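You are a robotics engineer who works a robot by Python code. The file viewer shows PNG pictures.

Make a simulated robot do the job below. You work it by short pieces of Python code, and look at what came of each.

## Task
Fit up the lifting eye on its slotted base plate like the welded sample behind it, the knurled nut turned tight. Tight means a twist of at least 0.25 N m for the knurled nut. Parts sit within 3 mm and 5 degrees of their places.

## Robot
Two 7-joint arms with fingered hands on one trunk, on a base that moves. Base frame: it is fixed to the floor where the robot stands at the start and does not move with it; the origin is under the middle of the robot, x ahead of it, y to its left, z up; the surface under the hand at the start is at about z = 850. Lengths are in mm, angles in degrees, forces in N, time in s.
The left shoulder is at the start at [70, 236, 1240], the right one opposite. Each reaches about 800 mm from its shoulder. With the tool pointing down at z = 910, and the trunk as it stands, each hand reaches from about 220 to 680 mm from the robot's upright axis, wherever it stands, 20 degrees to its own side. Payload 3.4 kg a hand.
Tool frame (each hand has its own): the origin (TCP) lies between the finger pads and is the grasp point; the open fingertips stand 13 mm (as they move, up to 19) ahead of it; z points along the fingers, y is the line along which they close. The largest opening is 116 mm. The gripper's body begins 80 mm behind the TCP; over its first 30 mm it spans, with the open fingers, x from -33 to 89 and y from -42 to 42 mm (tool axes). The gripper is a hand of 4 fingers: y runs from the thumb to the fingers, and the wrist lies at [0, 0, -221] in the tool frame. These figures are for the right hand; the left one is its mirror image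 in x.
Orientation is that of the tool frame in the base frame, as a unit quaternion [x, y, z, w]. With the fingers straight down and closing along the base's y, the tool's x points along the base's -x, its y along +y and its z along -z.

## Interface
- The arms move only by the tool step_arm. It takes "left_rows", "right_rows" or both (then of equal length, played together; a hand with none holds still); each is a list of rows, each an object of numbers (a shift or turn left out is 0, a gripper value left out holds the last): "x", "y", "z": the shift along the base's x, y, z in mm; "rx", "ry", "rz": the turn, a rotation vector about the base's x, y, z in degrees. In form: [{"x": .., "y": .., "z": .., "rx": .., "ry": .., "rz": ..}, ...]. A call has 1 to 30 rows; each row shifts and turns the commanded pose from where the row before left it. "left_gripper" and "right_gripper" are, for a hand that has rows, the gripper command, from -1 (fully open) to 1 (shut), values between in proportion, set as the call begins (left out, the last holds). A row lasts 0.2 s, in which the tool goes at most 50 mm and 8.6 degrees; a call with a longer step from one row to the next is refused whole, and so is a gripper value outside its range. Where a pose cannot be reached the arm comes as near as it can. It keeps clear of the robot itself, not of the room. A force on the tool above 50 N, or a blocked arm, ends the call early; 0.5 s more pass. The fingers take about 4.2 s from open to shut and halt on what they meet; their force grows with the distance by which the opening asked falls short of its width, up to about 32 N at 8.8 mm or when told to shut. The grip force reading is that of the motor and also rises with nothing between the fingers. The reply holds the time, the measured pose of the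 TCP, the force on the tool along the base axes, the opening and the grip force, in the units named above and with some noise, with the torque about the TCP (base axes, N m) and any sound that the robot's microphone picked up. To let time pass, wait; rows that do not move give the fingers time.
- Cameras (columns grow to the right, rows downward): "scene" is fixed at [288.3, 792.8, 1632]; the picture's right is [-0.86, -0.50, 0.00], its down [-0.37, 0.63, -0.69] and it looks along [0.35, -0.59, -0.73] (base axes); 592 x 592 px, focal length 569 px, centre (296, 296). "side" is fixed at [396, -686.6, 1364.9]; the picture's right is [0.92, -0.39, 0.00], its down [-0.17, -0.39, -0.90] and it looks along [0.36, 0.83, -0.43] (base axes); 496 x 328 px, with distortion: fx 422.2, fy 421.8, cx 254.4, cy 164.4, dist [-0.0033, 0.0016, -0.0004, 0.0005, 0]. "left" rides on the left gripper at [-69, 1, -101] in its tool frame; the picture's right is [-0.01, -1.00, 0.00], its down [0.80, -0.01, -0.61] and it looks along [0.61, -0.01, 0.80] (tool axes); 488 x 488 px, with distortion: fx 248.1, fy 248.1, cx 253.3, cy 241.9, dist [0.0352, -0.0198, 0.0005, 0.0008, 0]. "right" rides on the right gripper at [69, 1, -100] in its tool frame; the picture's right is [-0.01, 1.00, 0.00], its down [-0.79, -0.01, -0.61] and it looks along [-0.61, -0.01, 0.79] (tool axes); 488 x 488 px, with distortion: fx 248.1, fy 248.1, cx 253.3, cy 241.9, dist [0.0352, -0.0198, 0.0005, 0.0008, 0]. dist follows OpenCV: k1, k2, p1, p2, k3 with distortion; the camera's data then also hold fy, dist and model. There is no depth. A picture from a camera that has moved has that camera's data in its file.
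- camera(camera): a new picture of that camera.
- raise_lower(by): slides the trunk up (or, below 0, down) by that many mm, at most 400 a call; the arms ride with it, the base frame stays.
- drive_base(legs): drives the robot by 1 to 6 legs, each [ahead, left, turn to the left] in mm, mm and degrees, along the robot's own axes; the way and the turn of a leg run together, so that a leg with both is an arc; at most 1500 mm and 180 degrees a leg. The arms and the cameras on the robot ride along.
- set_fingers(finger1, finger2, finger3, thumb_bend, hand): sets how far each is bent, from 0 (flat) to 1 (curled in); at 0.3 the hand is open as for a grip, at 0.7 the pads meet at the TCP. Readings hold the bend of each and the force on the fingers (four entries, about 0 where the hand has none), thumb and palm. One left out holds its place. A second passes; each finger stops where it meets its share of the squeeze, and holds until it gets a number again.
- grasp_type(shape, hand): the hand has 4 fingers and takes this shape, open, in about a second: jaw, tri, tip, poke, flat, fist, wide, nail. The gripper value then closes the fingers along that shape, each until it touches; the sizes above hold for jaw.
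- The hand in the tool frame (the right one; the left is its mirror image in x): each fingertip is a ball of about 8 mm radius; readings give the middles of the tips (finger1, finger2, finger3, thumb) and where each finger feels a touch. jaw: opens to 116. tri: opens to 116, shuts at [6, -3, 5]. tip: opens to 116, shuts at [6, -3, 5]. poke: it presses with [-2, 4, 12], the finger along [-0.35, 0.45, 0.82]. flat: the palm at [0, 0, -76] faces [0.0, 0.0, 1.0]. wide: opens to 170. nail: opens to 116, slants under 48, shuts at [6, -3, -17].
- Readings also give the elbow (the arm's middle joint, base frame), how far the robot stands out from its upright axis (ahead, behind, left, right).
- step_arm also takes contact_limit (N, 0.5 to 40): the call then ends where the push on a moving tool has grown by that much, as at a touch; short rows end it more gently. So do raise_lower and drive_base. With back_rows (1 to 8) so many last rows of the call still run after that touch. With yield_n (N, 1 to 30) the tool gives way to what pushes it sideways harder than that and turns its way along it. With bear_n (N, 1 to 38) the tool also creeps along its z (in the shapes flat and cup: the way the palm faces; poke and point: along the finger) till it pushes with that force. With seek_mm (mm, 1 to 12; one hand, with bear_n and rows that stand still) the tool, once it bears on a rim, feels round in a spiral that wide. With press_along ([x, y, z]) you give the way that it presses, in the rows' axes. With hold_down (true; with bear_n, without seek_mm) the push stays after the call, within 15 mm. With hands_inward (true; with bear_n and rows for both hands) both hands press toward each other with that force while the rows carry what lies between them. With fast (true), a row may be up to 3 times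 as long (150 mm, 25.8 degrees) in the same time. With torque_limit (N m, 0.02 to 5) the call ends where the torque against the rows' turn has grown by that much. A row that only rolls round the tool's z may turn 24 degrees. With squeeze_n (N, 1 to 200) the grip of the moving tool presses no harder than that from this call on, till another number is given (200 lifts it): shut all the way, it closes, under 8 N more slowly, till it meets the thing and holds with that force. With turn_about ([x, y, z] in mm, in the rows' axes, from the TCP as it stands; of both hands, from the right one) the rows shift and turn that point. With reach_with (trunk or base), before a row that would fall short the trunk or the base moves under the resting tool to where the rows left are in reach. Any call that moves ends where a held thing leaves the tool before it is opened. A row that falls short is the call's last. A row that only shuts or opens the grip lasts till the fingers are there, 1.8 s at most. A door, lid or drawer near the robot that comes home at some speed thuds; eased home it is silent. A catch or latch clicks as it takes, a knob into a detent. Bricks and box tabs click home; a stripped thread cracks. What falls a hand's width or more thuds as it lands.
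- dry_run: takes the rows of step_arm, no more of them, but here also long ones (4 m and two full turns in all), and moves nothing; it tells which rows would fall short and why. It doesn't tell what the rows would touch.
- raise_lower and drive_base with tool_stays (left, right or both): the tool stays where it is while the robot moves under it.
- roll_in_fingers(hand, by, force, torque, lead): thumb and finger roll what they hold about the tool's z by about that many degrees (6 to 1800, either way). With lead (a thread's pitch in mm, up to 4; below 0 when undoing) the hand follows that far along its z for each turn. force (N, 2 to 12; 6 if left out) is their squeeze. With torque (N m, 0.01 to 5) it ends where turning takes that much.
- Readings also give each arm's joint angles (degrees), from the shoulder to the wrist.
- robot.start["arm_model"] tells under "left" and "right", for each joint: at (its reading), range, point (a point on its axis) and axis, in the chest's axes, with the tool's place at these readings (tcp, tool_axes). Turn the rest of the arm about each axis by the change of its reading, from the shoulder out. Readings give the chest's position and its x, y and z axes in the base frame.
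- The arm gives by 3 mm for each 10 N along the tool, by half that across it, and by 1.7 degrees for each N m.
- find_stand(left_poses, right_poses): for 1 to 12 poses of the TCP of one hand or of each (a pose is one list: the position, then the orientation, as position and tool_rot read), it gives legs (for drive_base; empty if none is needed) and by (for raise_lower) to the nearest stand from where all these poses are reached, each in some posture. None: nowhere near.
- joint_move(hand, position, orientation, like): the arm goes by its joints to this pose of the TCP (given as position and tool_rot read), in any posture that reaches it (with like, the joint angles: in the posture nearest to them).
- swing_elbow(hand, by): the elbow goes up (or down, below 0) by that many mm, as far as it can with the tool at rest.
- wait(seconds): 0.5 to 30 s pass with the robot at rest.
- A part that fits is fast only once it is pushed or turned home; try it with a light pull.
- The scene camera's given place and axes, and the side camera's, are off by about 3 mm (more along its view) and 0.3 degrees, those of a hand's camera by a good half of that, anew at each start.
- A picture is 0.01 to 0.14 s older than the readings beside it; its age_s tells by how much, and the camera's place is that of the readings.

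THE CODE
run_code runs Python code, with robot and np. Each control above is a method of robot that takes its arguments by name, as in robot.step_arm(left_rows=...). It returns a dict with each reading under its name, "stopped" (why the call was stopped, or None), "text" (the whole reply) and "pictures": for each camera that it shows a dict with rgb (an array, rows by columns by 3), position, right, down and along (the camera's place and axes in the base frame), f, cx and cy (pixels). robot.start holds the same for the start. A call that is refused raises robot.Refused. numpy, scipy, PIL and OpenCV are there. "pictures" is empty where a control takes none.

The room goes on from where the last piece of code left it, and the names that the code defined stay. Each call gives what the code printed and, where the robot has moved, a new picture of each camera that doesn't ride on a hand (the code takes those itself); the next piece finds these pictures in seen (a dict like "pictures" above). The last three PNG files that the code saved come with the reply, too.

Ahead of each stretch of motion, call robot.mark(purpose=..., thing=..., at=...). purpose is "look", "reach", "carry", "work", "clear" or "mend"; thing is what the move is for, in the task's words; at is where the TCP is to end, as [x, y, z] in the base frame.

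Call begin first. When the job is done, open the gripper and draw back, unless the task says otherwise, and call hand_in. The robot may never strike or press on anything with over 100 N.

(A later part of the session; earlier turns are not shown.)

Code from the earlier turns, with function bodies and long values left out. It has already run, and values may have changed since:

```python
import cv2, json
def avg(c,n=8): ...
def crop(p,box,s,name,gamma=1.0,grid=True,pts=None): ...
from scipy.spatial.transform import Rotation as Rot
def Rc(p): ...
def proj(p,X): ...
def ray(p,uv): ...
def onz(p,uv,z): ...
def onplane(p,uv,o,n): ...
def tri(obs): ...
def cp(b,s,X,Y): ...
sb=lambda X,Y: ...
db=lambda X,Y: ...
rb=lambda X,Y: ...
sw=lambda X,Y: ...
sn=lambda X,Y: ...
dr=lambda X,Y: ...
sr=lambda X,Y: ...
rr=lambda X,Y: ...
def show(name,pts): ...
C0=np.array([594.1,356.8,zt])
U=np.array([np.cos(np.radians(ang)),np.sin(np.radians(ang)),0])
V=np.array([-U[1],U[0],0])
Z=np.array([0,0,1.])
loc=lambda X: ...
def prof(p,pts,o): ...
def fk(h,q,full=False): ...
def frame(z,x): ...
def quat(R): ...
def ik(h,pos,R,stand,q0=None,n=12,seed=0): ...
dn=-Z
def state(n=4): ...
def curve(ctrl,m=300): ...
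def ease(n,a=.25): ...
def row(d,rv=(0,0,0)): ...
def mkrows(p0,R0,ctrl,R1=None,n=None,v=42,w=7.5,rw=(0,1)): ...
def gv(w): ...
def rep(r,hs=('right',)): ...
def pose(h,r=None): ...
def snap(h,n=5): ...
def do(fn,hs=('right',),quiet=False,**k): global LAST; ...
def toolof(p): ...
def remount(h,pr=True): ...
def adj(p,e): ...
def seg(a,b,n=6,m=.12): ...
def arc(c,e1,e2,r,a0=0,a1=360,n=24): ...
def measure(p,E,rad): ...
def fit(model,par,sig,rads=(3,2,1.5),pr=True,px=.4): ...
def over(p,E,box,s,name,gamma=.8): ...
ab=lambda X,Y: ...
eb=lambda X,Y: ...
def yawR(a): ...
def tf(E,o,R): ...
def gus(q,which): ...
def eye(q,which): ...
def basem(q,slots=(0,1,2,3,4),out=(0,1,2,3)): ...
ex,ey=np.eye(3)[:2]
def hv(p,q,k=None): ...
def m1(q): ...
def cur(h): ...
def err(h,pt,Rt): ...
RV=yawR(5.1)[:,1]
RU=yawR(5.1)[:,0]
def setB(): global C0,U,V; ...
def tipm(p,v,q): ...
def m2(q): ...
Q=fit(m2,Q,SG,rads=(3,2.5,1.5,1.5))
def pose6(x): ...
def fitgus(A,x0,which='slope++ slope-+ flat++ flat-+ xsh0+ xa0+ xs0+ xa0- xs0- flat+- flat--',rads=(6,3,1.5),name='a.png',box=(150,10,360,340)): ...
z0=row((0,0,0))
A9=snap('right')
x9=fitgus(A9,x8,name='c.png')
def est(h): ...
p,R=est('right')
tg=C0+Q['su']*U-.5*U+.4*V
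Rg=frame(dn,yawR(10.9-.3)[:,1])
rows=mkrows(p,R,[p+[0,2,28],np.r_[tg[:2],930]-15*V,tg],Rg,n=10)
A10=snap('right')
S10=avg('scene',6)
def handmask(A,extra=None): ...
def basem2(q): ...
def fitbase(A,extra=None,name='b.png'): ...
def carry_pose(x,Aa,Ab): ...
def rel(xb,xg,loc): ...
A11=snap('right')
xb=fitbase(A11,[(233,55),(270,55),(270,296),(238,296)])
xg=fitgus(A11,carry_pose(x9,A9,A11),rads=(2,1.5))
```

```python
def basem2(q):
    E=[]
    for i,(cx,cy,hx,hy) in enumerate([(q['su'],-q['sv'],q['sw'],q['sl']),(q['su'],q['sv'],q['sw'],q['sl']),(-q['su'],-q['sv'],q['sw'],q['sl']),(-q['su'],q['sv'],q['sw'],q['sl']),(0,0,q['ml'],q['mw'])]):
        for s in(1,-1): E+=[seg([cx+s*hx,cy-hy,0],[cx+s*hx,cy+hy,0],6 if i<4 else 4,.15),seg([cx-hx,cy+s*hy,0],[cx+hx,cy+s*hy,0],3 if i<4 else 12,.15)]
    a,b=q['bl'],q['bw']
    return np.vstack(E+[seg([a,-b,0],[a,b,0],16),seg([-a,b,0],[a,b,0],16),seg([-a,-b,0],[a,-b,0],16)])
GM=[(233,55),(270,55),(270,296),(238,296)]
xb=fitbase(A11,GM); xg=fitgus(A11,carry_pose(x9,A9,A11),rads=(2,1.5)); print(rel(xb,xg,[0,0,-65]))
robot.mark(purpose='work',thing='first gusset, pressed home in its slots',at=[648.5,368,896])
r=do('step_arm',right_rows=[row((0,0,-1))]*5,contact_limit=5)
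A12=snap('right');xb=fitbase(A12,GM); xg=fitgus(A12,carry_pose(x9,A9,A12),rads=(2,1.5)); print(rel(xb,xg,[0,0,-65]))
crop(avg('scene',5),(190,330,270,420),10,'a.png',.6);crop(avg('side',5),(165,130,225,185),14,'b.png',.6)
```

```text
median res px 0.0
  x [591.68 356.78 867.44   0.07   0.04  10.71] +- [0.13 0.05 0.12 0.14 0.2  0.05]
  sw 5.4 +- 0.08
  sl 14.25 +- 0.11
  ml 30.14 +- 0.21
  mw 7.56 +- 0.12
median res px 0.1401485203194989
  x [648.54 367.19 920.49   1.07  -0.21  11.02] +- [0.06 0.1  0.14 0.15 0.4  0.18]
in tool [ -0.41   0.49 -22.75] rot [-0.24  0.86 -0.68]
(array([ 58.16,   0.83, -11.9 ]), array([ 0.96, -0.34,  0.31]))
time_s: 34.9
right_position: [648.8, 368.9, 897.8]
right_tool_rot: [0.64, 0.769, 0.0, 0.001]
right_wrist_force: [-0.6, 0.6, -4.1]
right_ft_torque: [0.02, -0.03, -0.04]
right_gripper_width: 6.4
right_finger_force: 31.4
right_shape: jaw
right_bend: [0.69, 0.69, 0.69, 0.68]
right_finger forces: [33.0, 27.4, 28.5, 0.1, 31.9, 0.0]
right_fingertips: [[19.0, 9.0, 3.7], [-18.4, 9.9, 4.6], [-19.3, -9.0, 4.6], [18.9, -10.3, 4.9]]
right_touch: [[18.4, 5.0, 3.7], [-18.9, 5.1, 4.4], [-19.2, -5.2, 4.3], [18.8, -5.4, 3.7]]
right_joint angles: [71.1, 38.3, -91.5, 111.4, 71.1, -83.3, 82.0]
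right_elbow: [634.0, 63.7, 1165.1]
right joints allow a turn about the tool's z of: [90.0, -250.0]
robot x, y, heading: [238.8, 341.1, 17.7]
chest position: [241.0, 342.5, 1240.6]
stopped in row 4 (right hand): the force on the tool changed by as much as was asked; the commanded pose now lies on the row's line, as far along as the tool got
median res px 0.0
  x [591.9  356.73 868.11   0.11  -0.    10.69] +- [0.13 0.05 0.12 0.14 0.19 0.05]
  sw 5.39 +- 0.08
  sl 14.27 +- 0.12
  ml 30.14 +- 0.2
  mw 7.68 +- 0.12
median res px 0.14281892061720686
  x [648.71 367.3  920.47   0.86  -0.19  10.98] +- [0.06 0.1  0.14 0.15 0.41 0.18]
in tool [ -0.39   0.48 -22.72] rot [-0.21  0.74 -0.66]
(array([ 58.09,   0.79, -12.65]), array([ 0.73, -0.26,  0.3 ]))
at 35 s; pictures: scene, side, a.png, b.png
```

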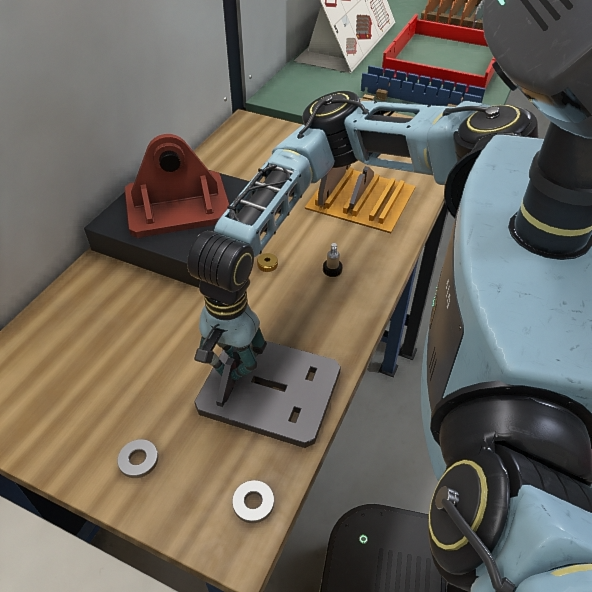

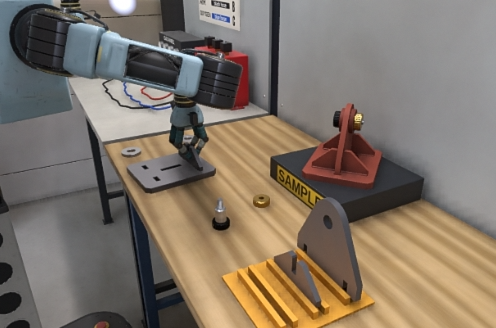

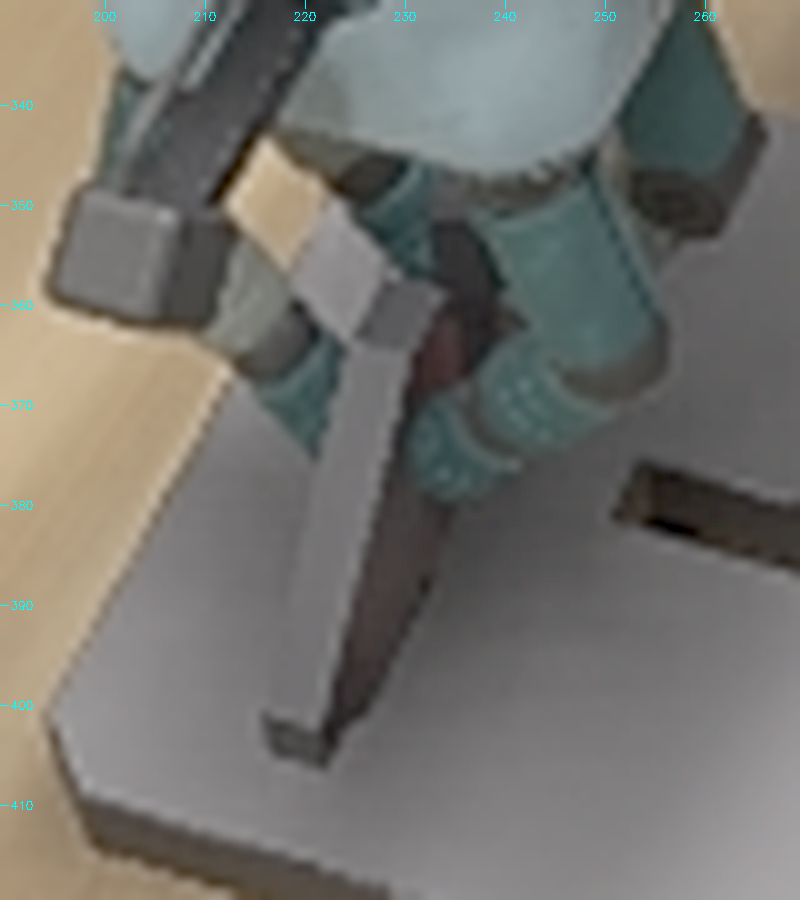

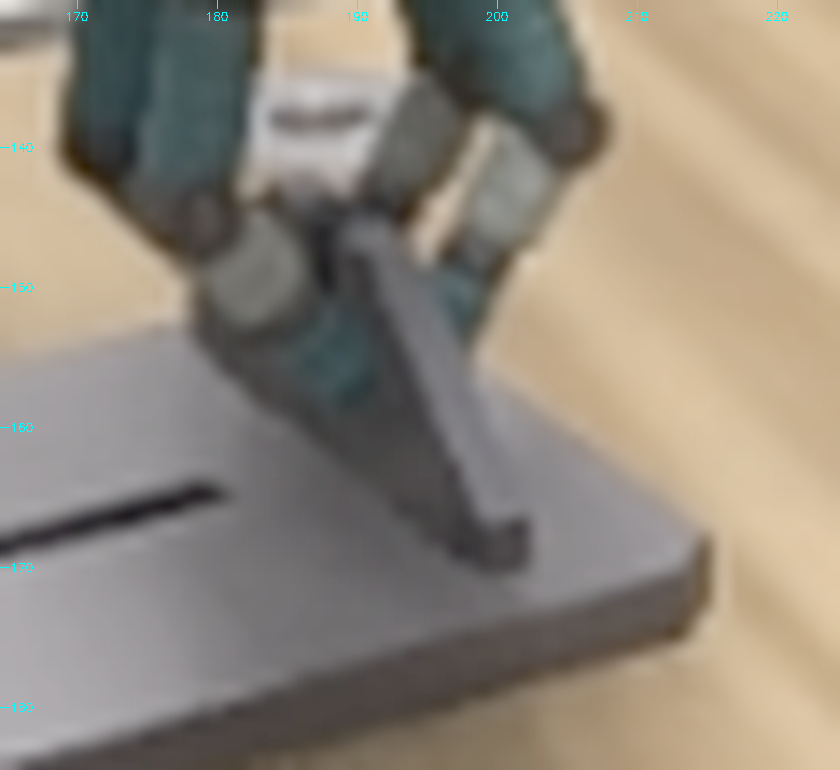

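```python
def rot(ax,deg): return Rot.from_rotvec(np.array(ax)*deg,degrees=True).as_matrix()
def go(h,ctrl,Rt,quiet=False,mk={},**k):
    p,R=est(h); rows=mkrows(p,R,ctrl,Rt,**mk); d=robot.dry_run(**{h+'_rows':rows})
    if 'every row is in reach' not in d['text']: print(len(rows),d['text']); raise RuntimeError('reach')
    r=do('step_arm',hs=(h,),quiet=quiet,**{h+'_rows':rows},**k); p,R=est(h)
    print('rows',len(rows),'est',p,'err',p-ctrl[-1],Rot.from_matrix(R@Rt.T).as_rotvec(degrees=True),r['stopped']); return r
robot.mark(purpose='clear',thing='first gusset',at=[648.5,368,945])
r=do('step_arm',right_rows=[z0]*2,right_gripper=gv(21),quiet=True); print(r['right_gripper_width'],r['right_finger forces'])
assert r['right_gripper_width']>15
p,R=est('right'); g2=np.r_[Q['g2'][:2],0]
Rg=rot(RV,-6)@frame(dn,RV); print(Rg[:,2])
robot.mark(purpose='reach',thing='second gusset of the lifting eye',at=[float(g2[0]),float(g2[1]),900])
r=go('right',[p+[0,0,45],p+[0,0,85],[645,50,985],g2-45*RU+[0,0,965],g2-7*RU+[0,0,946]],Rg,mk=dict(rw=(.12,.85)))
A13=snap('right'); x13=fitgus(A13,np.r_[g2[:2],922,0,0,5.1],which='slope++ slope-+ xsh0+ xa0+',box=(170,0,488,300))
```

```text
22.6 [0.0, 0.0, 0.1, 0.1, 0.0, 0.0]
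[ 0.1   0.01 -0.99]
time_s: 41.1
right_position: [677.0, -186.0, 946.1]
right_tool_rot: [0.672, 0.738, 0.037, 0.035]
right_wrist_force: [-0.3, 0.0, 0.0]
right_ft_torque: [0.01, 0.0, 0.01]
right_gripper_width: 22.7
right_finger_force: 0.1
right_shape: jaw
right_bend: [0.63, 0.63, 0.63, 0.62]
right_finger forces: [0.0, 0.0, 0.0, 0.0, 0.0, 0.0]
right_fingertips: [[18.4, 19.5, 4.4], [-19.1, 18.2, 4.2], [-18.9, -19.5, 4.4], [18.6, -20.0, 4.5]]
right_joint angles: [76.1, 116.2, -95.7, 94.8, 95.8, -65.5, -10.3]
right_elbow: [365.2, -138.6, 1261.7]
right joints allow a turn about the tool's z of: [180.0, -160.0]
robot x, y, heading: [238.8, 341.1, 17.7]
chest position: [240.3, 340.0, 1242.1]
rows 21 est [ 677.31 -186.67  946.44] err [ 0.35 -1.76  0.44] [-0.09  0.14  0.24] None
median res px 0.09337221228095556
  x [ 676.67 -171.71  966.25  -15.97   -4.39    4.76] +- [0.49 0.42 1.19 0.44 1.04 1.26]
in tool [ 15.64   2.49 -19.32] rot [  2.17 -16.13  -0.29]
at 41 s; pictures: scene, side, a.png
```

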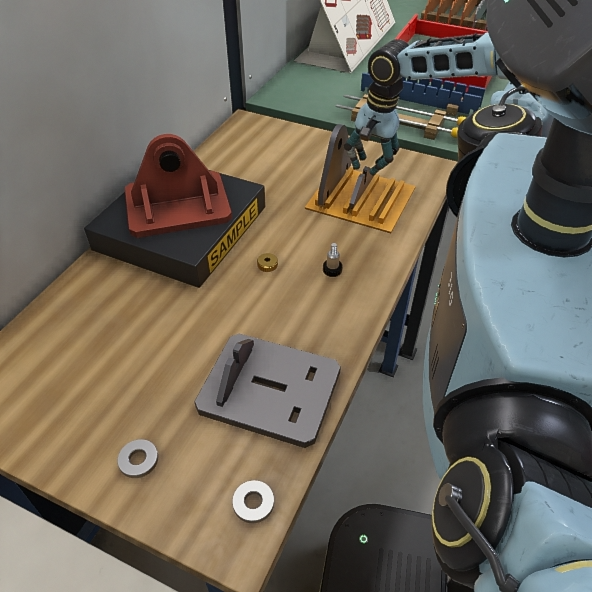

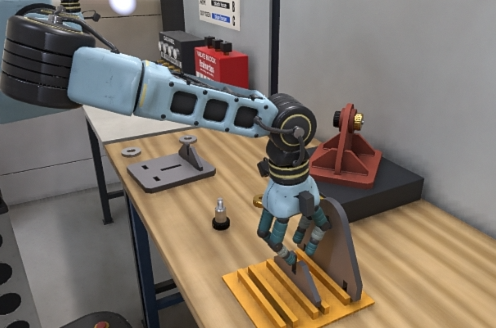

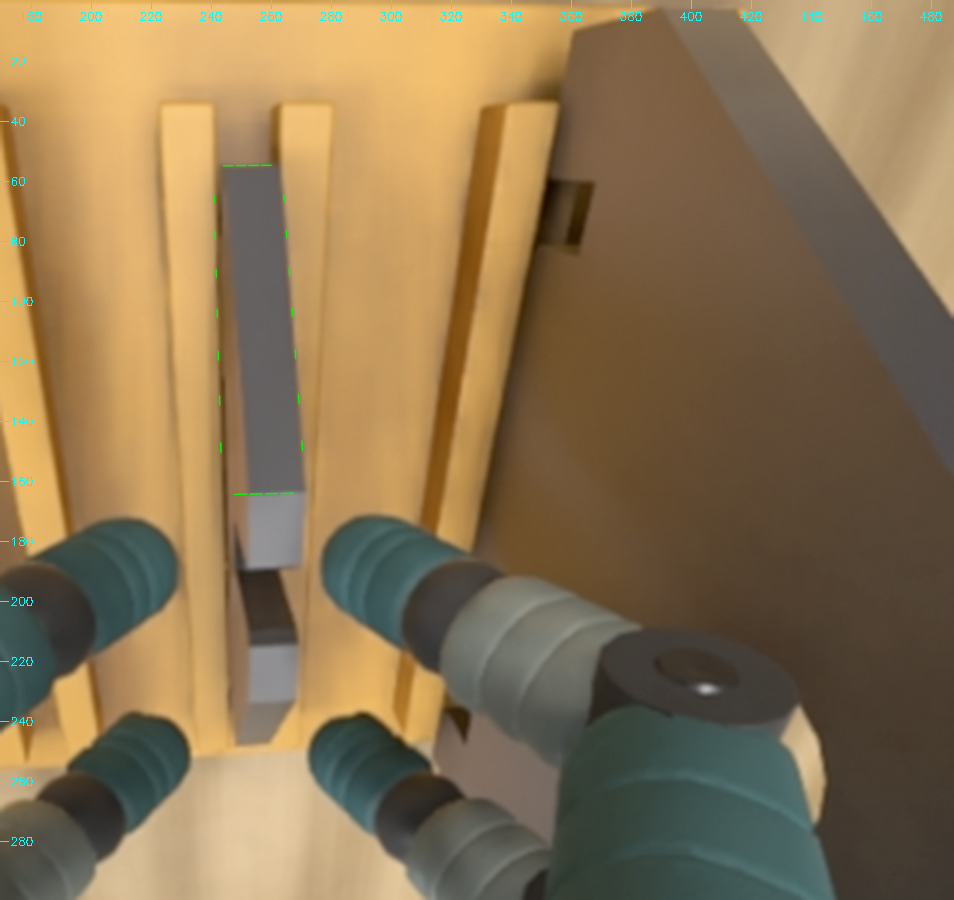

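```python
W2='slope++ slope-+ flat++ flat-+ xsh0+ xa0+ xs0+ xa0- xs0- flat+- flat--'
x13=fitgus(A13,np.r_[g2[:2],922,0,0,5.1],which='slope++ flat++ flat-+ xsh0+ xa0+ xs0+ xa0- xs0- flat+- flat-- xsh0- slope+-',rads=(2.5,1.5,1.5),box=(170,0,488,300))
tp,tR=toolof(A13); print(tp,(x13[:3]-tp)@np.array([RU,RV,Z]).T)
```

```text
median res px 0.12409756422650282
  x [ 684.72 -185.31  923.78   -0.15    0.2     4.9 ] +- [0.08 0.1  0.2  0.12 0.25 0.11]
in tool [ 1.37  4.87 23.62] rot [ 6.06 -0.13  0.43]
[ 677.62 -187.34  946.78] [  7.24   1.38 -23.  ]
at 41 s; pictures: a.png
```

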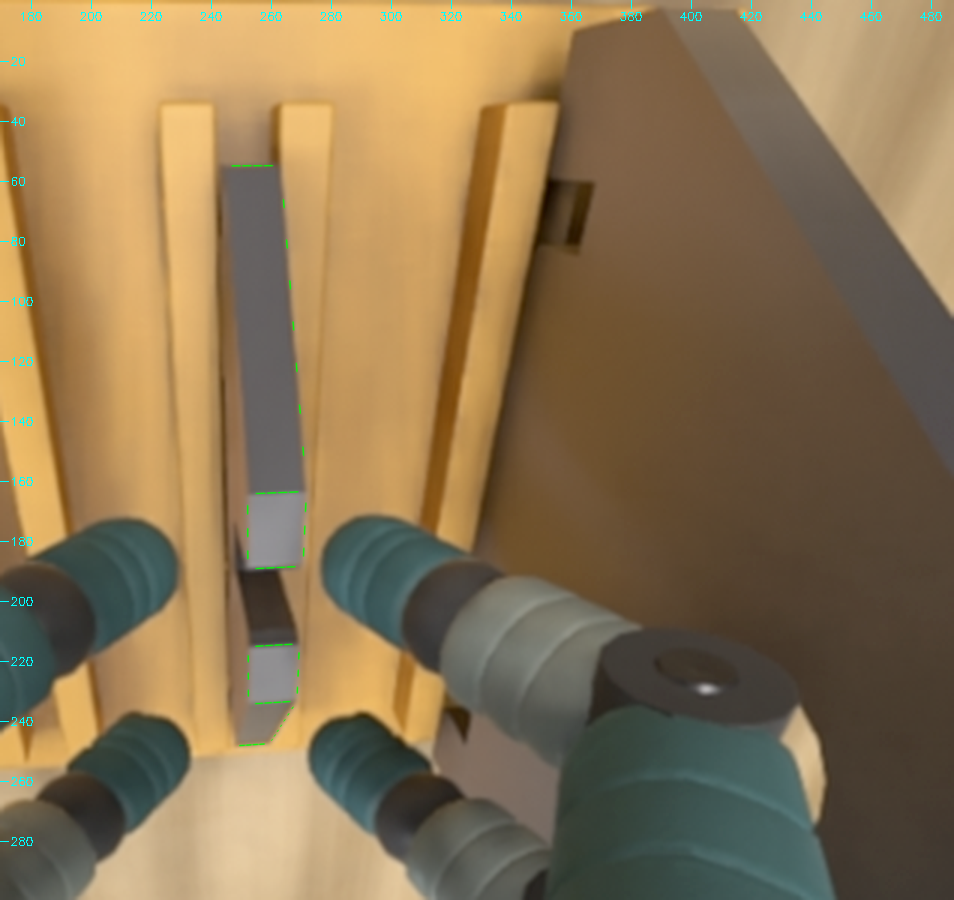

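```python
rows=[row(3.2*RU+.8*RV-6*Z,(0,0,-.3)),row(1.8*RU+.6*RV-10*Z),row(.6*RU-13*Z),row(.4*RU-11*Z),row(.3*RU-5*Z)]
r=do('step_arm',right_rows=rows,quiet=True); print(r['stopped'],r['right_wrist_force'],r['right_finger forces'],r['right_position'])
W3='slope++ flat++ flat-+ xsh0+ xa0+ xs0+ xa0- xs0- flat+- flat--'
A14=snap('right'); x14=fitgus(A14,x13,which=W3,rads=(4,2,1.5)); tp,tR=toolof(A14); d=(x14[:3]-tp)@np.array([RU,RV,Z]).T; print(d)
if abs(d[0]-.9)<1.2 and max(r['right_finger forces'])<1:
    r=do('step_arm',right_rows=[z0]*6,right_gripper=1)
    A15=snap('right'); x15=fitgus(A15,x14,which=W3,rads=(4,2,1.5),name='b.png')
```

```text
None [-0.4, 0.5, -0.8] [0.1, 0.0, 0.0, 0.0, 0.0, 0.0] [683.0, -183.6, 900.6]
median res px 0.15955655377656044
  x [ 683.52 -184.67  922.79    0.42   -0.01    1.7 ] +- [0.15 0.21 0.24 0.25 1.46 0.42]
in tool [ -1.7    4.61 -22.23] rot [5.83 0.2  3.77]
[ 2.32 -1.7  22.59]
at 43 s; pictures: scene, side, a.png
```

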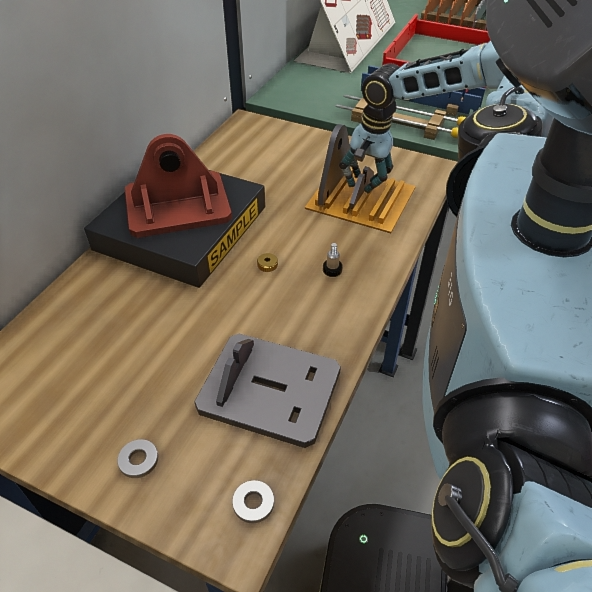

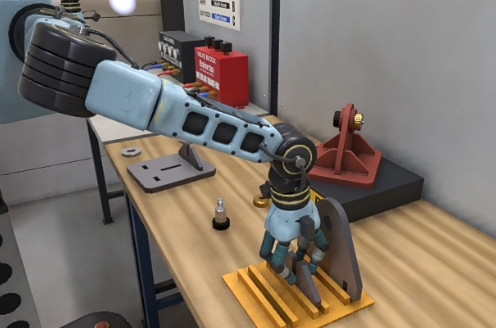

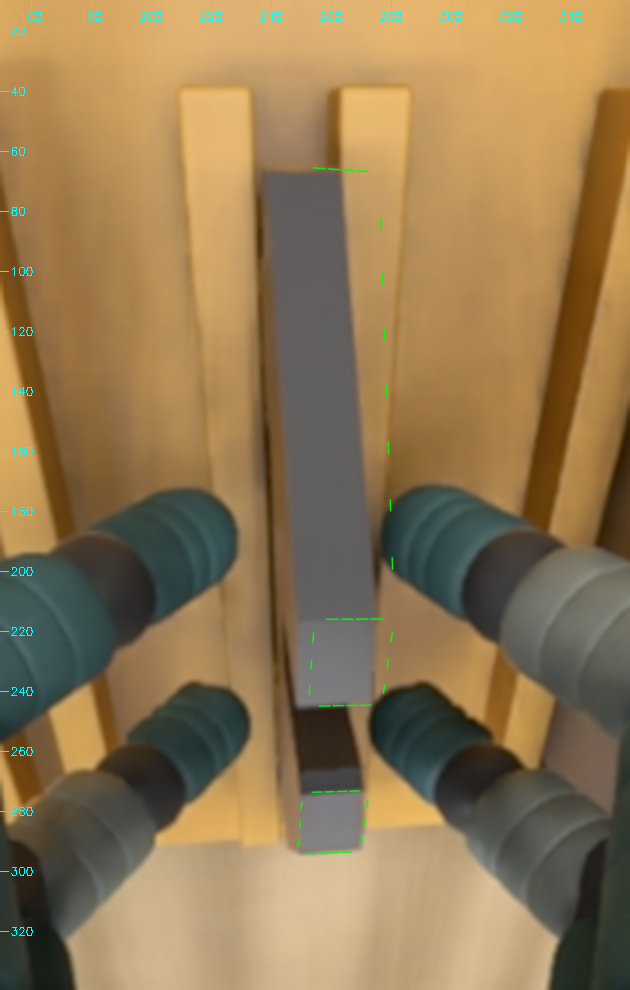

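```python
def coarse(v,E,r=4,st=.5,sig=1.2):
    im=cv2.GaussianBlur(v['rgb'].astype(np.float32),(0,0),sig); gx=cv2.Sobel(im,cv2.CV_32F,1,0)/8; gy=cv2.Sobel(im,cv2.CV_32F,0,1)/8
    if 'mask' in v: gx*=(v['mask']==0)[...,None]; gy*=(v['mask']==0)[...,None]
    uv=proj(v,E[:,:3]); t=proj(v,E[:,:3]+.1*E[:,3:])-uv; t/=np.linalg.norm(t,axis=1)[:,None]
    g=np.arange(-r,r+.01,st); T=np.array(np.meshgrid(g,g,g[::2])).reshape(3,-1).T@Rc(v)
    uv=proj(v,(E[None,:,:3]+T[:,None]).reshape(-1,3)).reshape(len(T),len(E),2).round().astype(int)
    X=np.clip(uv[...,0],0,im.shape[1]-1);Y=np.clip(uv[...,1],0,im.shape[0]-1)
    s=np.sqrt(np.linalg.norm(-gx[Y,X]*t[None,:,1,None]+gy[Y,X]*t[None,:,0,None],axis=2)).mean(1)-.002*(T**2).sum(1)
    return T[np.argmax(s)]
def fitgus2(A,x0,which=W2,**k):
    x0=np.array(x0,float); x0[:3]+=coarse(hv(A,Q),tf(gus(Q,which),*pose6(x0))); return fitgus(A,x0,which=which,rads=(2,1.5),**k)
x14=fitgus2(A14,x13); tp,tR=toolof(A14); d=(x14[:3]-tp)@np.array([RU,RV,Z]).T; print(d)
if abs(d[0]-.9)<1.5:
    r=do('step_arm',right_rows=[row((d[0]-.9)*RU+d[1]*RV*.7)]+[z0]*5,right_gripper=1)
    A15=snap('right'); x15=fitgus2(A15,x14,name='b.png')
```

```text
median res px 0.1251897398082701
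  x [ 682.58 -184.92  922.55    0.23    0.05    5.15] +- [0.06 0.12 0.14 0.17 0.35 0.18]
in tool [ -1.86   3.63 -22.1 ] rot [5.89 0.19 0.31]
[ 1.37 -1.87 22.35]
time_s: 44.7
right_position: [684.3, -184.1, 900.8]
right_tool_rot: [0.672, 0.739, 0.037, 0.035]
right_wrist_force: [-0.3, 0.1, -1.9]
right_mean force: [-0.41, 0.2, -0.1]
right_ft_torque: [-0.03, 0.02, 0.04]
right_gripper_width: 6.2
right_finger_force: 31.3
right_shape: jaw
right_bend: [0.69, 0.69, 0.7, 0.68]
right_finger forces: [29.5, 29.3, 28.1, 0.0, 31.4, 0.0]
right_fingertips: [[19.2, 9.2, 4.3], [-19.0, 10.5, 4.0], [-18.6, -9.4, 4.2], [19.8, -9.8, 3.5]]
right_touch: [[19.3, 6.1, 4.4], [-19.1, 4.9, 3.0], [-18.5, -5.1, 4.1], [19.1, -3.9, 3.5]]
right_joint angles: [77.3, 111.4, -103.9, 91.0, 95.6, -58.5, -10.1]
right_elbow: [389.7, -136.0, 1251.9]
right joints allow a turn about the tool's z of: [180.0, -160.0]
robot x, y, heading: [238.8, 341.1, 17.7]
chest position: [239.7, 339.6, 1241.6]
median res px 0.11882387036418394
  x [ 684.51 -184.82  923.77    0.39   -0.2     5.03] +- [0.07 0.15 0.16 0.21 0.36 0.18]
in tool [ -0.37   3.25 -23.34] rot [5.56 0.43 0.48]
at 45 s; pictures: scene, side, a.png, b.png
```

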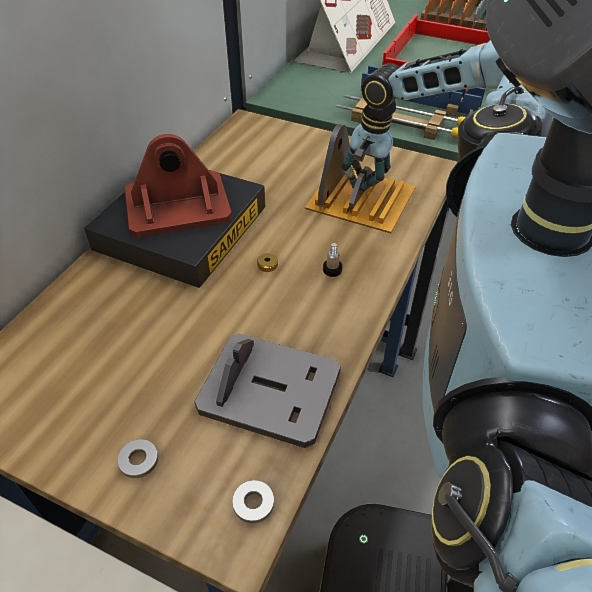

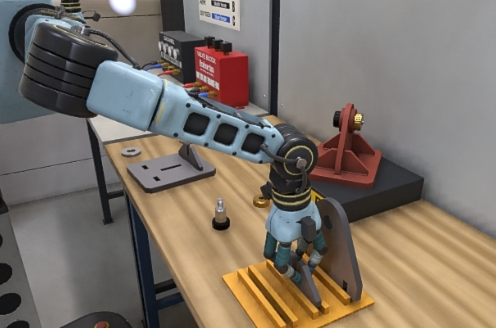

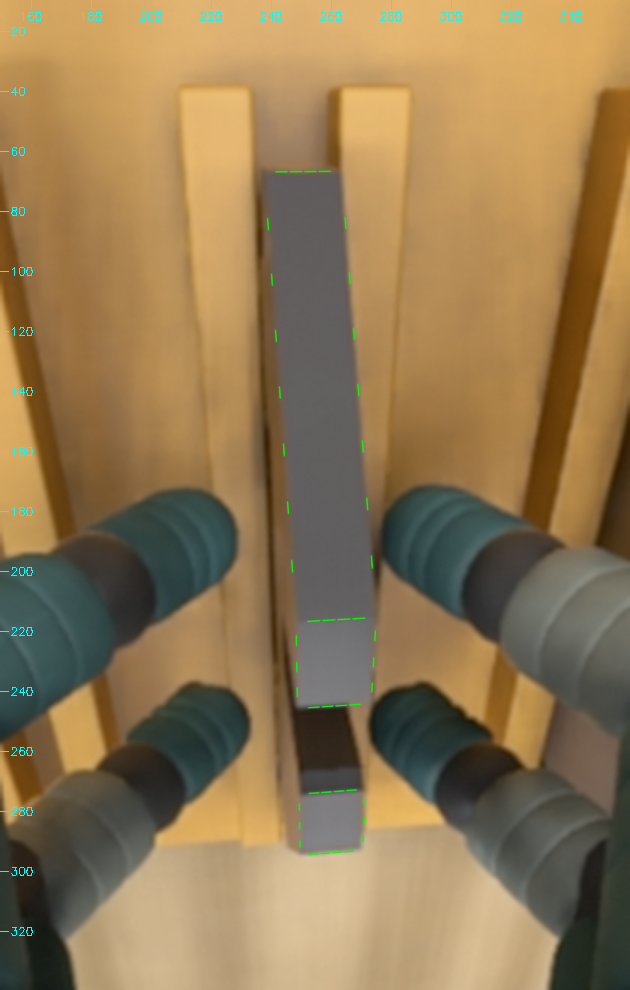

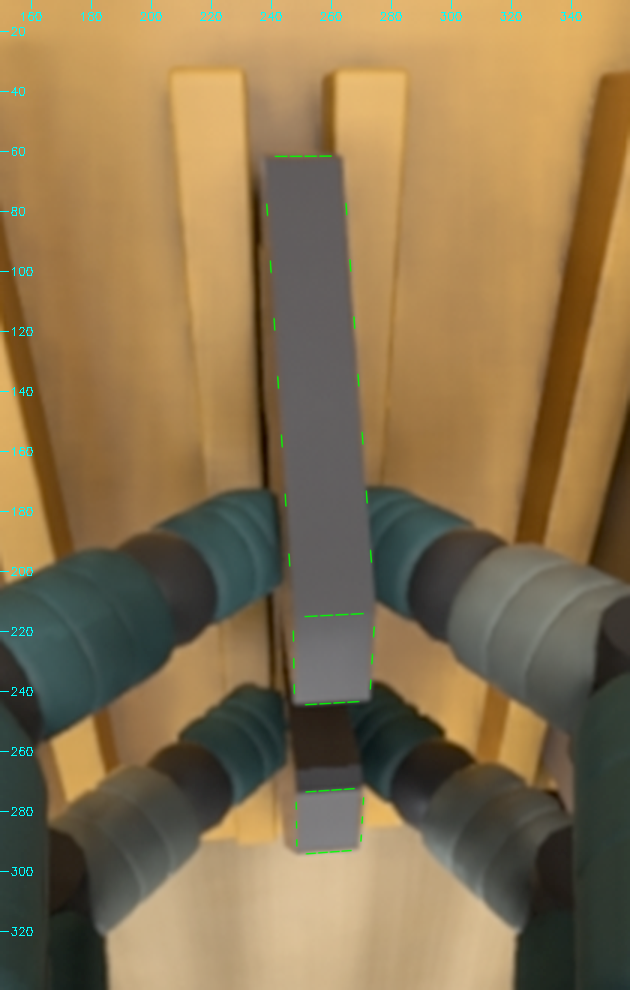

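```python
Q['B']=np.array([591.8,356.6,867.6,10.75]); setB()
def intool(A,x): tp,tR=toolof(A); o,R=pose6(x); return tR.T@(o-tp),tR.T@R
def toolfor(it,o,R): Rt=R@it[1].T; return np.array(o)-Rt@it[0],Rt
it=intool(A15,x15); tg,Rg=toolfor(it,C0-58*U+(65+7)*Z,yawR(10.75)); print(tg)
p,R=est('right')
robot.mark(purpose='carry',thing='second gusset to the near slots of the base plate',at=[float(tg[0]),float(tg[1]),897])
r=go('right',[p+[0,0,20],p+[0,0,40],[685,60,938],[675,190,936],np.r_[tg[:2],934]-12*V+4*U,tg],Rg,mk=dict(rw=(.3,.9),v=36))
A16=snap('right')
def fitbase(A,extra=None,name='b.png'):
    handmask(A,None)
    for e in (extra or []): cv2.fillPoly(A['mask'],[np.array(e,np.int32)],1)
    v=hv(A,Q); m=lambda q:[(v,tf(basem2({**Q,**q}),*pose6(q['x'])))]
    q=dict(x=np.r_[C0,0,0,Q['B'][3]],sw=6.3,sl=14.4,ml=29.7,mw=7.6); q['x'][:3]+=coarse(*m(q)[0])
    q=fit(m,q,dict(x=[3,3,3,.3,.3,1],sw=.4,sl=.4,ml=.4,mw=.4),rads=(3,1.5,1.5)); over(*m(q)[0],(0,0,488,320),2,name); del A['mask']; return q['x']
xg=fitgus2(A16,carry_pose(x15,A15,A16))
def hullg(A,x):
    o,R=pose6(x); pts=np.array([[sx*6.5,sy*y,z] for sx in(1,-1) for sy in(1,-1) for y,z in[(23,1),(67.5,-41),(67.5,-53),(55,-65)]])@R.T+o
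    return cv2.convexHull(proj(hv(A,Q),pts).astype(np.float32))[:,0]
xg1=np.r_[C0+58*U+52.5*Z,0,0,10.75]
xb=fitbase(A16,[hullg(A16,xg),hullg(A16,xg1)]); print(rel(xb,xg,[0,0,-65]))
```

```text
[533.83 345.77 916.05]
time_s: 50.5
right_position: [534.2, 344.4, 916.8]
right_tool_rot: [0.636, 0.77, 0.034, 0.036]
right_wrist_force: [0.1, -0.7, -5.2]
right_ft_torque: [0.02, -0.03, -0.02]
right_gripper_width: 6.2
right_finger_force: 31.8
right_shape: jaw
right_bend: [0.69, 0.69, 0.69, 0.68]
right_finger forces: [31.0, 28.8, 28.8, 0.0, 31.0, 0.0]
right_fingertips: [[19.2, 9.2, 4.3], [-19.0, 10.5, 4.0], [-18.6, -9.4, 4.2], [19.8, -9.8, 3.5]]
right_touch: [[19.0, 6.3, 4.5], [-18.8, 4.8, 3.9], [-19.1, -4.8, 3.3], [19.3, -4.7, 4.2]]
right_joint angles: [69.8, 38.7, -97.2, 137.3, 59.3, -90.9, 106.9]
right_elbow: [631.3, 63.9, 1157.5]
right joints allow a turn about the tool's z of: [80.0, -290.0]
robot x, y, heading: [238.8, 341.1, 17.7]
chest position: [240.5, 342.4, 1241.2]
rows 23 est [533.46 344.99 916.86] err [-0.37 -0.78  0.81] [-0.26 -0.12 -0.29] None
median res px 0.219026493519091
  x [533.2  345.67 940.53   0.25  -0.75  10.51] +- [0.07 0.1  0.15 0.15 0.37 0.19]
in tool [ -0.31   2.81 -23.44] rot [4.87 0.91 0.52]
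median res px 0.0
  x [590.49 356.72 867.48  -0.04   0.02  10.86] +- [0.3  0.07 0.19 0.28 0.27 0.05]
  sw 6.26 +- 0.3
  sl 14.4 +- 0.4
  ml 29.67 +- 0.3
  mw 7.35 +- 0.09
(array([-57.48,   0.15,   8.04]), array([ 0.21, -0.79, -0.35]))
at 50 s; pictures: scene, side, a.png, b.png
```

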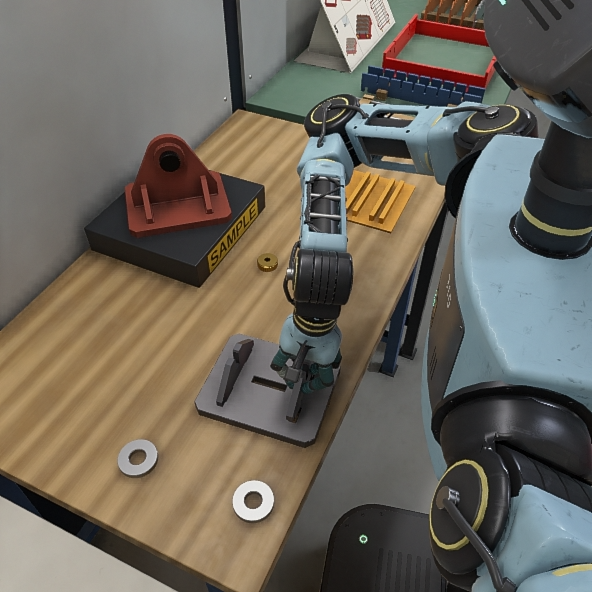

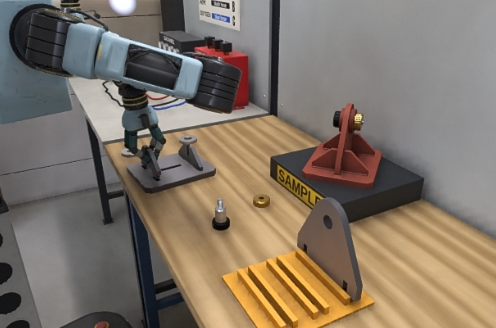

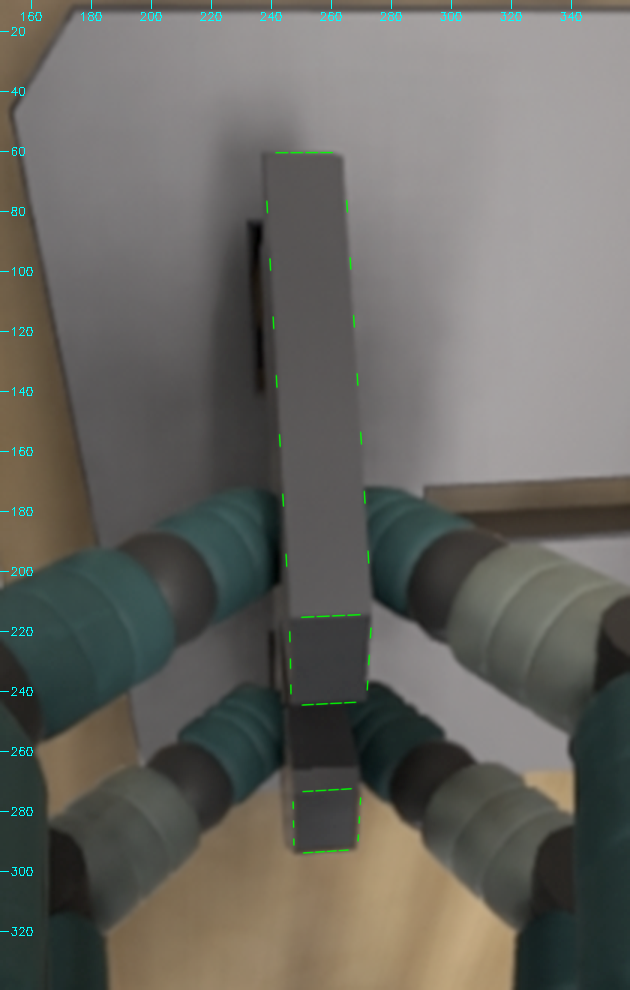

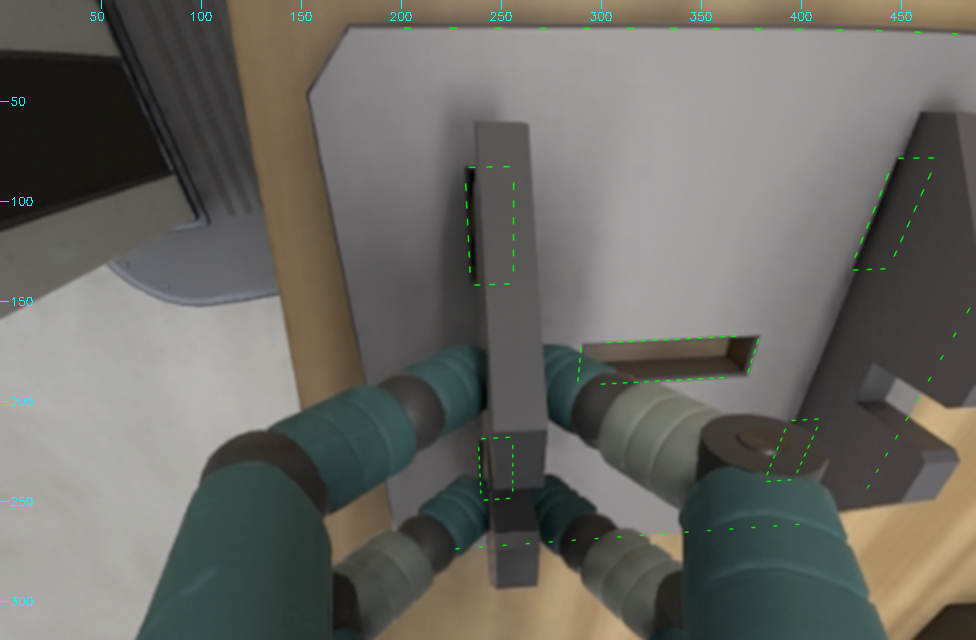

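```python
r=do('step_arm',right_rows=[row(-2.5*Z,.7*V+.35*Z)]+[row((0,0,-4))]*3+[row((0,0,-2.5))]*2+[row((0,0,-1.5))]*4,contact_limit=7)
A17=snap('right'); xg=fitgus2(A17,carry_pose(xg,A16,A17)); xb=fitbase(A17,[hullg(A17,xg),hullg(A17,xg1)]); print(rel(xb,xg,[0,0,-65]))
```

```text
time_s: 53.0
right_position: [534.3, 344.4, 895.6]
right_tool_rot: [0.635, 0.771, 0.03, 0.032]
right_wrist_force: [-0.7, 1.7, -2.0]
right_ft_torque: [0.03, 0.04, 0.03]
right_gripper_width: 6.0
right_finger_force: 31.5
right_shape: jaw
right_bend: [0.69, 0.69, 0.69, 0.68]
right_finger forces: [31.6, 30.1, 29.8, 0.0, 32.1, 0.0]
right_fingertips: [[19.2, 9.2, 4.3], [-19.0, 10.5, 4.0], [-18.6, -9.4, 4.2], [19.8, -9.8, 3.5]]
right_touch: [[18.8, 5.1, 3.9], [-18.8, 5.4, 3.3], [-18.5, -4.9, 4.4], [19.1, -4.6, 4.0]]
right_joint angles: [67.6, 38.9, -98.9, 135.1, 56.6, -88.4, 105.5]
right_elbow: [623.7, 58.9, 1151.6]
right joints allow a turn about the tool's z of: [90.0, -300.0]
robot x, y, heading: [238.8, 341.1, 17.7]
chest position: [240.1, 342.7, 1241.1]
stopped in row 10 (right hand): the force on the tool changed by as much as was asked; the commanded pose now lies on the row's line, as far along as the tool got
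median res px 0.14464452261059776
  x [533.78 346.61 920.51   0.55   0.    10.45] +- [0.07 0.11 0.15 0.16 0.34 0.18]
in tool [ -0.32   2.59 -23.6 ] rot [4.9  1.   0.56]
median res px 0.0
  x [590.61 357.53 868.11   0.02  -0.04  10.77] +- [0.55 0.15 0.41 0.26 0.27 0.06]
  sw 6.3 +- 0.4
  sl 14.4 +- 0.4
  ml 29.72 +- 0.4
  mw 7.58 +- 0.27
(array([-57.82,   0.5 , -12.55]), array([ 0.52, -0.01, -0.33]))
at 53 s; pictures: scene, side, a.png, b.png
```

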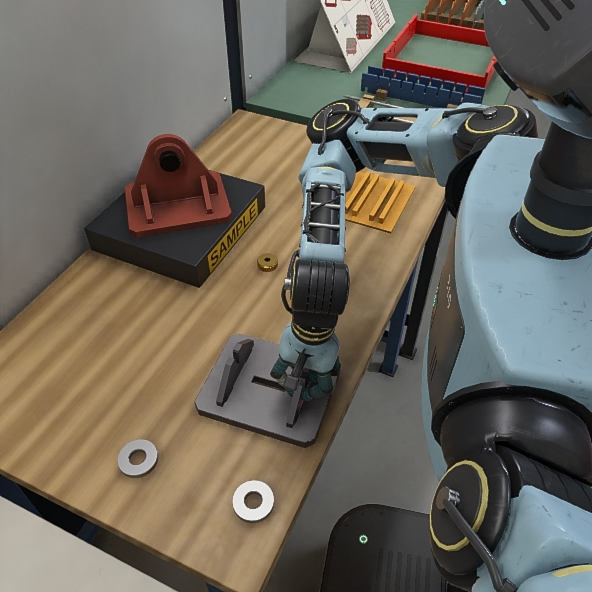

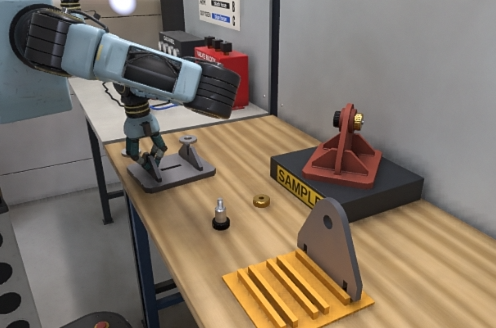

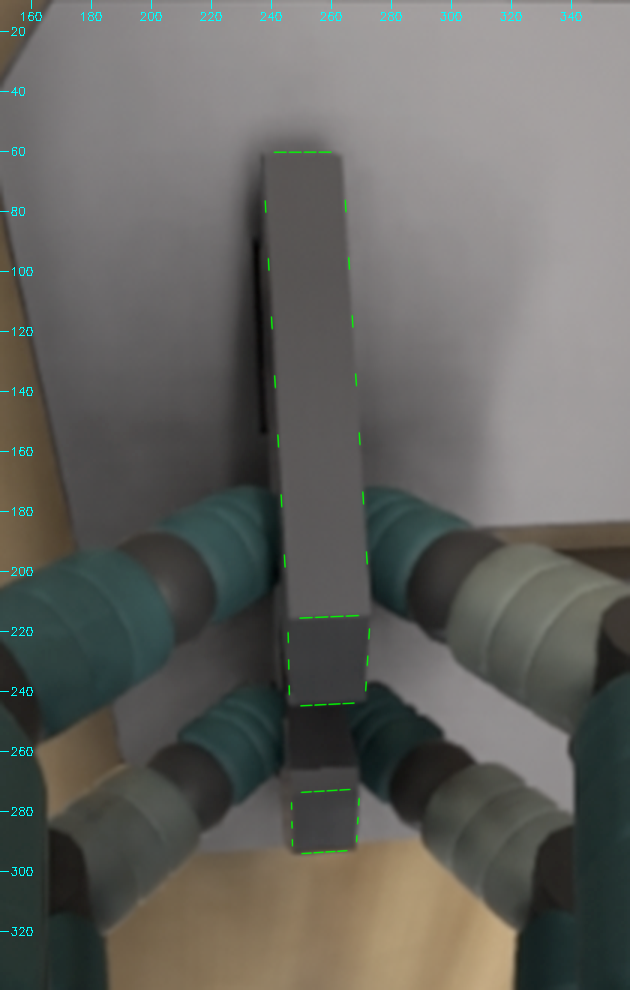

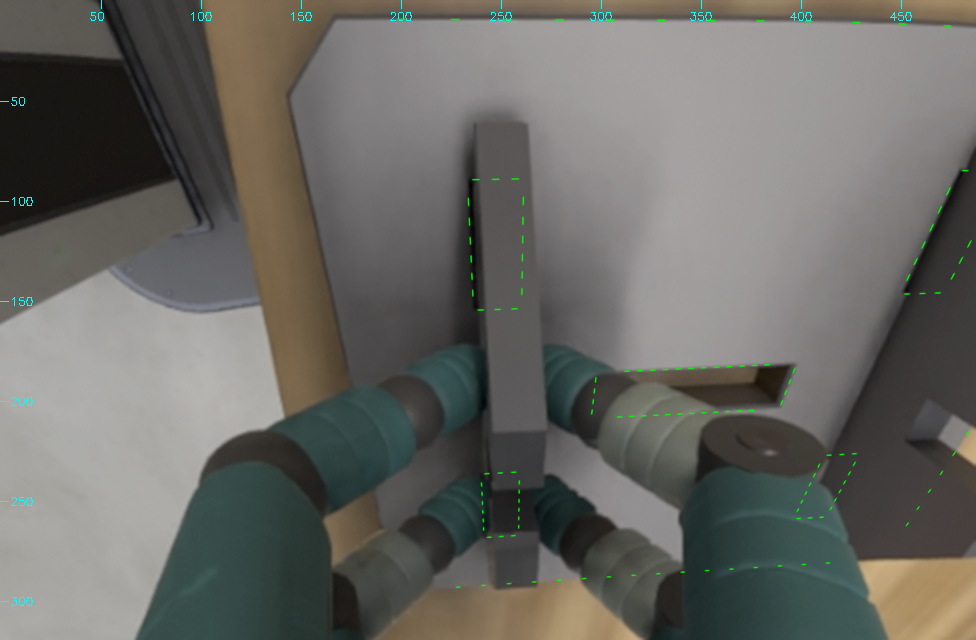

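```python
robot.mark(purpose='clear',thing='second gusset',at=[534,345,950])
r=do('step_arm',right_rows=[z0]*2,right_gripper=gv(32),quiet=True); print(r['right_gripper_width'],r['right_finger forces'])
assert r['right_gripper_width']>20
p,R=est('right'); e0=np.r_[Q['eye'][:2],0]; Rg=frame(dn,RV)
robot.mark(purpose='reach',thing='eye plate of the lifting eye',at=[float(e0[0]),float(e0[1]),960])
r=go('right',[p+[0,0,45],p+[0,0,90],[680,60,1060],e0+[0,0,1075],e0+[0,0,1010],e0+[0,0,960]],Rg,mk=dict(rw=(.12,.75)))
A18=snap('right')
def eyeW(q):
    t=q['et']/2
    return eye(q,[('slope',1,1),('slope',-1,1),('xsh',0,1),('top',1,35,95),('top',-1,35,95)])
def eyeE(v,x):
    o,R=pose6(x); E=eyeW(Q); c=R.T@(v['position']-o); d=np.hypot(c[1],c[2]); a=np.arctan2(c[2],c[1])+np.arccos(Q['eR']/d); y,z=Q['eR']*np.cos(a),Q['eR']*np.sin(a)
    return tf(np.vstack([E,seg([-6,y,z],[6,y,z],4,.2)]),o,R)
def fiteye(A,x0,name='a.png',sr=1.):
    v=hv(A,Q); x0=np.array(x0,float); x0[:3]+=coarse(v,eyeE(v,x0)); m=lambda q:[(v,eyeE(v,q['x']))]
    x=fit(m,dict(x=x0),dict(x=[3,3,3,sr,sr,1]),rads=(3,1.5))['x']; over(v,eyeE(v,x),(100,0,400,400),2,name)
    o,Rx=intool(A,x); print('in tool',o,'rot',Rot.from_matrix(Rx@frame(dn,ey)).as_rotvec(degrees=True)); return x
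x18=fiteye(A18,np.r_[e0[:2],976,0,0,5.15],sr=.3)
```

```text
33.4 [0.0, 0.0, 0.0, 0.0, 0.0, 0.0]
24 right hand would fall short: row 6, 7, 8, 9, 10, 11 (row 6: joint 4 at its end (1 is at the shoulder); short by 11.0 mm and 0.0 degrees; another posture of the arm reaches the last pose; with reach_with the robot looks for a place from which the rows are in reach)
right fingertips at the last pose, as now bent (base frame): [[771.0, -157.0, 956.0], [775.0, -195.0, 956.0], [727.0, -200.0, 956.0], [722.0, -162.0, 957.0]]
Traceback (most recent call last):
  File "code33", line 7, in <module>
    r=go('right',[p+[0,0,45],p+[0,0,90],[680,60,1060],e0+[0,0,1075],e0+[0,0,1010],e0+[0,0,960]],Rg,mk=dict(rw=(.12,.75)))
  File "code27", line 5, in go
    if 'every row is in reach' not in d['text']: print(len(rows),d['text']); raise RuntimeError('reach')
                                                                             ^^^^^^^^^^^^^^^^^^^^^^^^^^^
RuntimeError: reach
at 54 s; pictures: scene, side
```

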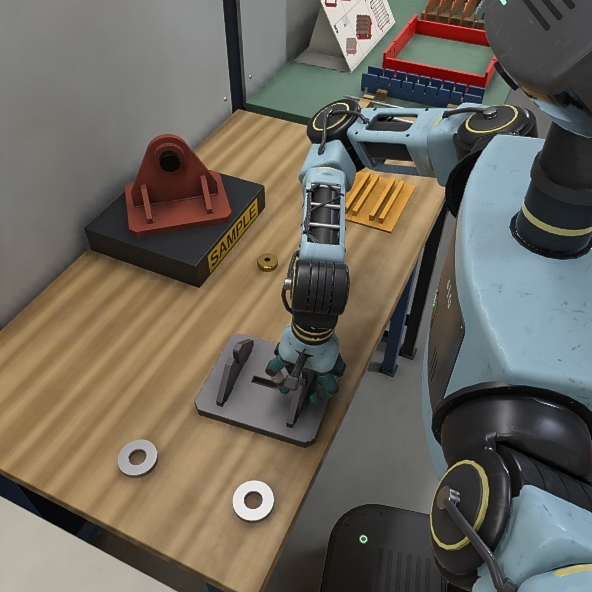

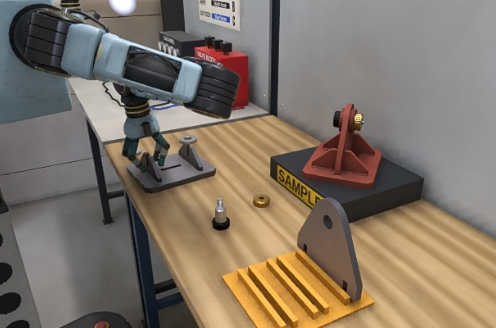

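```python
r=go('right',[p+[0,0,40],p+[5,0,75],[660,230,1005],[725,20,1055],e0+[0,0,1072],e0+[0,0,1010],e0+[0,0,960]],Rg,mk=dict(rw=(.04,.3)))
A18=snap('right')
def eyeW(q): return eye(q,[('slope',1,1),('slope',-1,1),('xsh',0,1),('top',1,35,60),('top',-1,35,60)])
def eyeE(v,x):
    o,R=pose6(x); E=eyeW(Q); c=R.T@(v['position']-o); d=np.hypot(c[1],c[2]); a=np.arctan2(c[2],c[1])+np.arccos(Q['eR']/d); y,z=Q['eR']*np.cos(a),Q['eR']*np.sin(a)
    return tf(np.vstack([E,seg([-6,y,z],[6,y,z],4,.2)]),o,R)
def fiteye(A,x0,name='a.png',sr=1.):
    v=hv(A,Q); x0=np.array(x0,float); x0[:3]+=coarse(v,eyeE(v,x0)); m=lambda q:[(v,eyeE(v,q['x']))]
    x=fit(m,dict(x=x0),dict(x=[3,3,3,sr,sr,1]),rads=(3,1.5))['x']; over(v,eyeE(v,x),(100,0,400,400),2,name)
    o,Rx=intool(A,x); print('in tool',o,'rot',Rot.from_matrix(Rx@frame(dn,ey)).as_rotvec(degrees=True)); return x
x18=fiteye(A18,np.r_[e0[:2],976,0,0,5.15],sr=.3)
```

```text
time_s: 60.4
right_position: [749.2, -177.9, 961.5]
right_tool_rot: [0.673, 0.74, 0.002, -0.001]
right_wrist_force: [-0.3, 0.3, 0.6]
right_ft_torque: [0.01, -0.02, 0.01]
right_gripper_width: 33.1
right_finger_force: 0.0
right_shape: jaw
right_bend: [0.59, 0.59, 0.59, 0.58]
right_finger forces: [0.1, 0.0, 0.0, 0.0, 0.0, 0.1]
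right_fingertips: [[18.8, 24.1, 5.1], [-18.6, 23.5, 5.3], [-18.2, -23.9, 4.7], [18.9, -23.9, 3.7]]
right_joint angles: [71.3, 98.2, -84.9, 76.3, 96.0, -77.5, -9.9]
right_elbow: [452.8, -127.0, 1247.0]
right joints allow a turn about the tool's z of: [180.0, -160.0]
robot x, y, heading: [238.8, 341.1, 17.7]
chest position: [239.9, 340.0, 1241.1]
rows 24 est [ 748.7  -178.15  961.4 ] err [-0.    0.24  1.4 ] [ 0.24 -0.09  0.31] None
median res px 0.043529921841095845
  x [ 748.94 -179.02  976.79    0.05    0.02    5.06] +- [0.28 0.22 0.14 0.16 0.21 0.37]
in tool [ -0.62   0.71 -15.5 ] rot [ 0.15 -0.18  0.33]
at 60 s; pictures: scene, side, a.png
```

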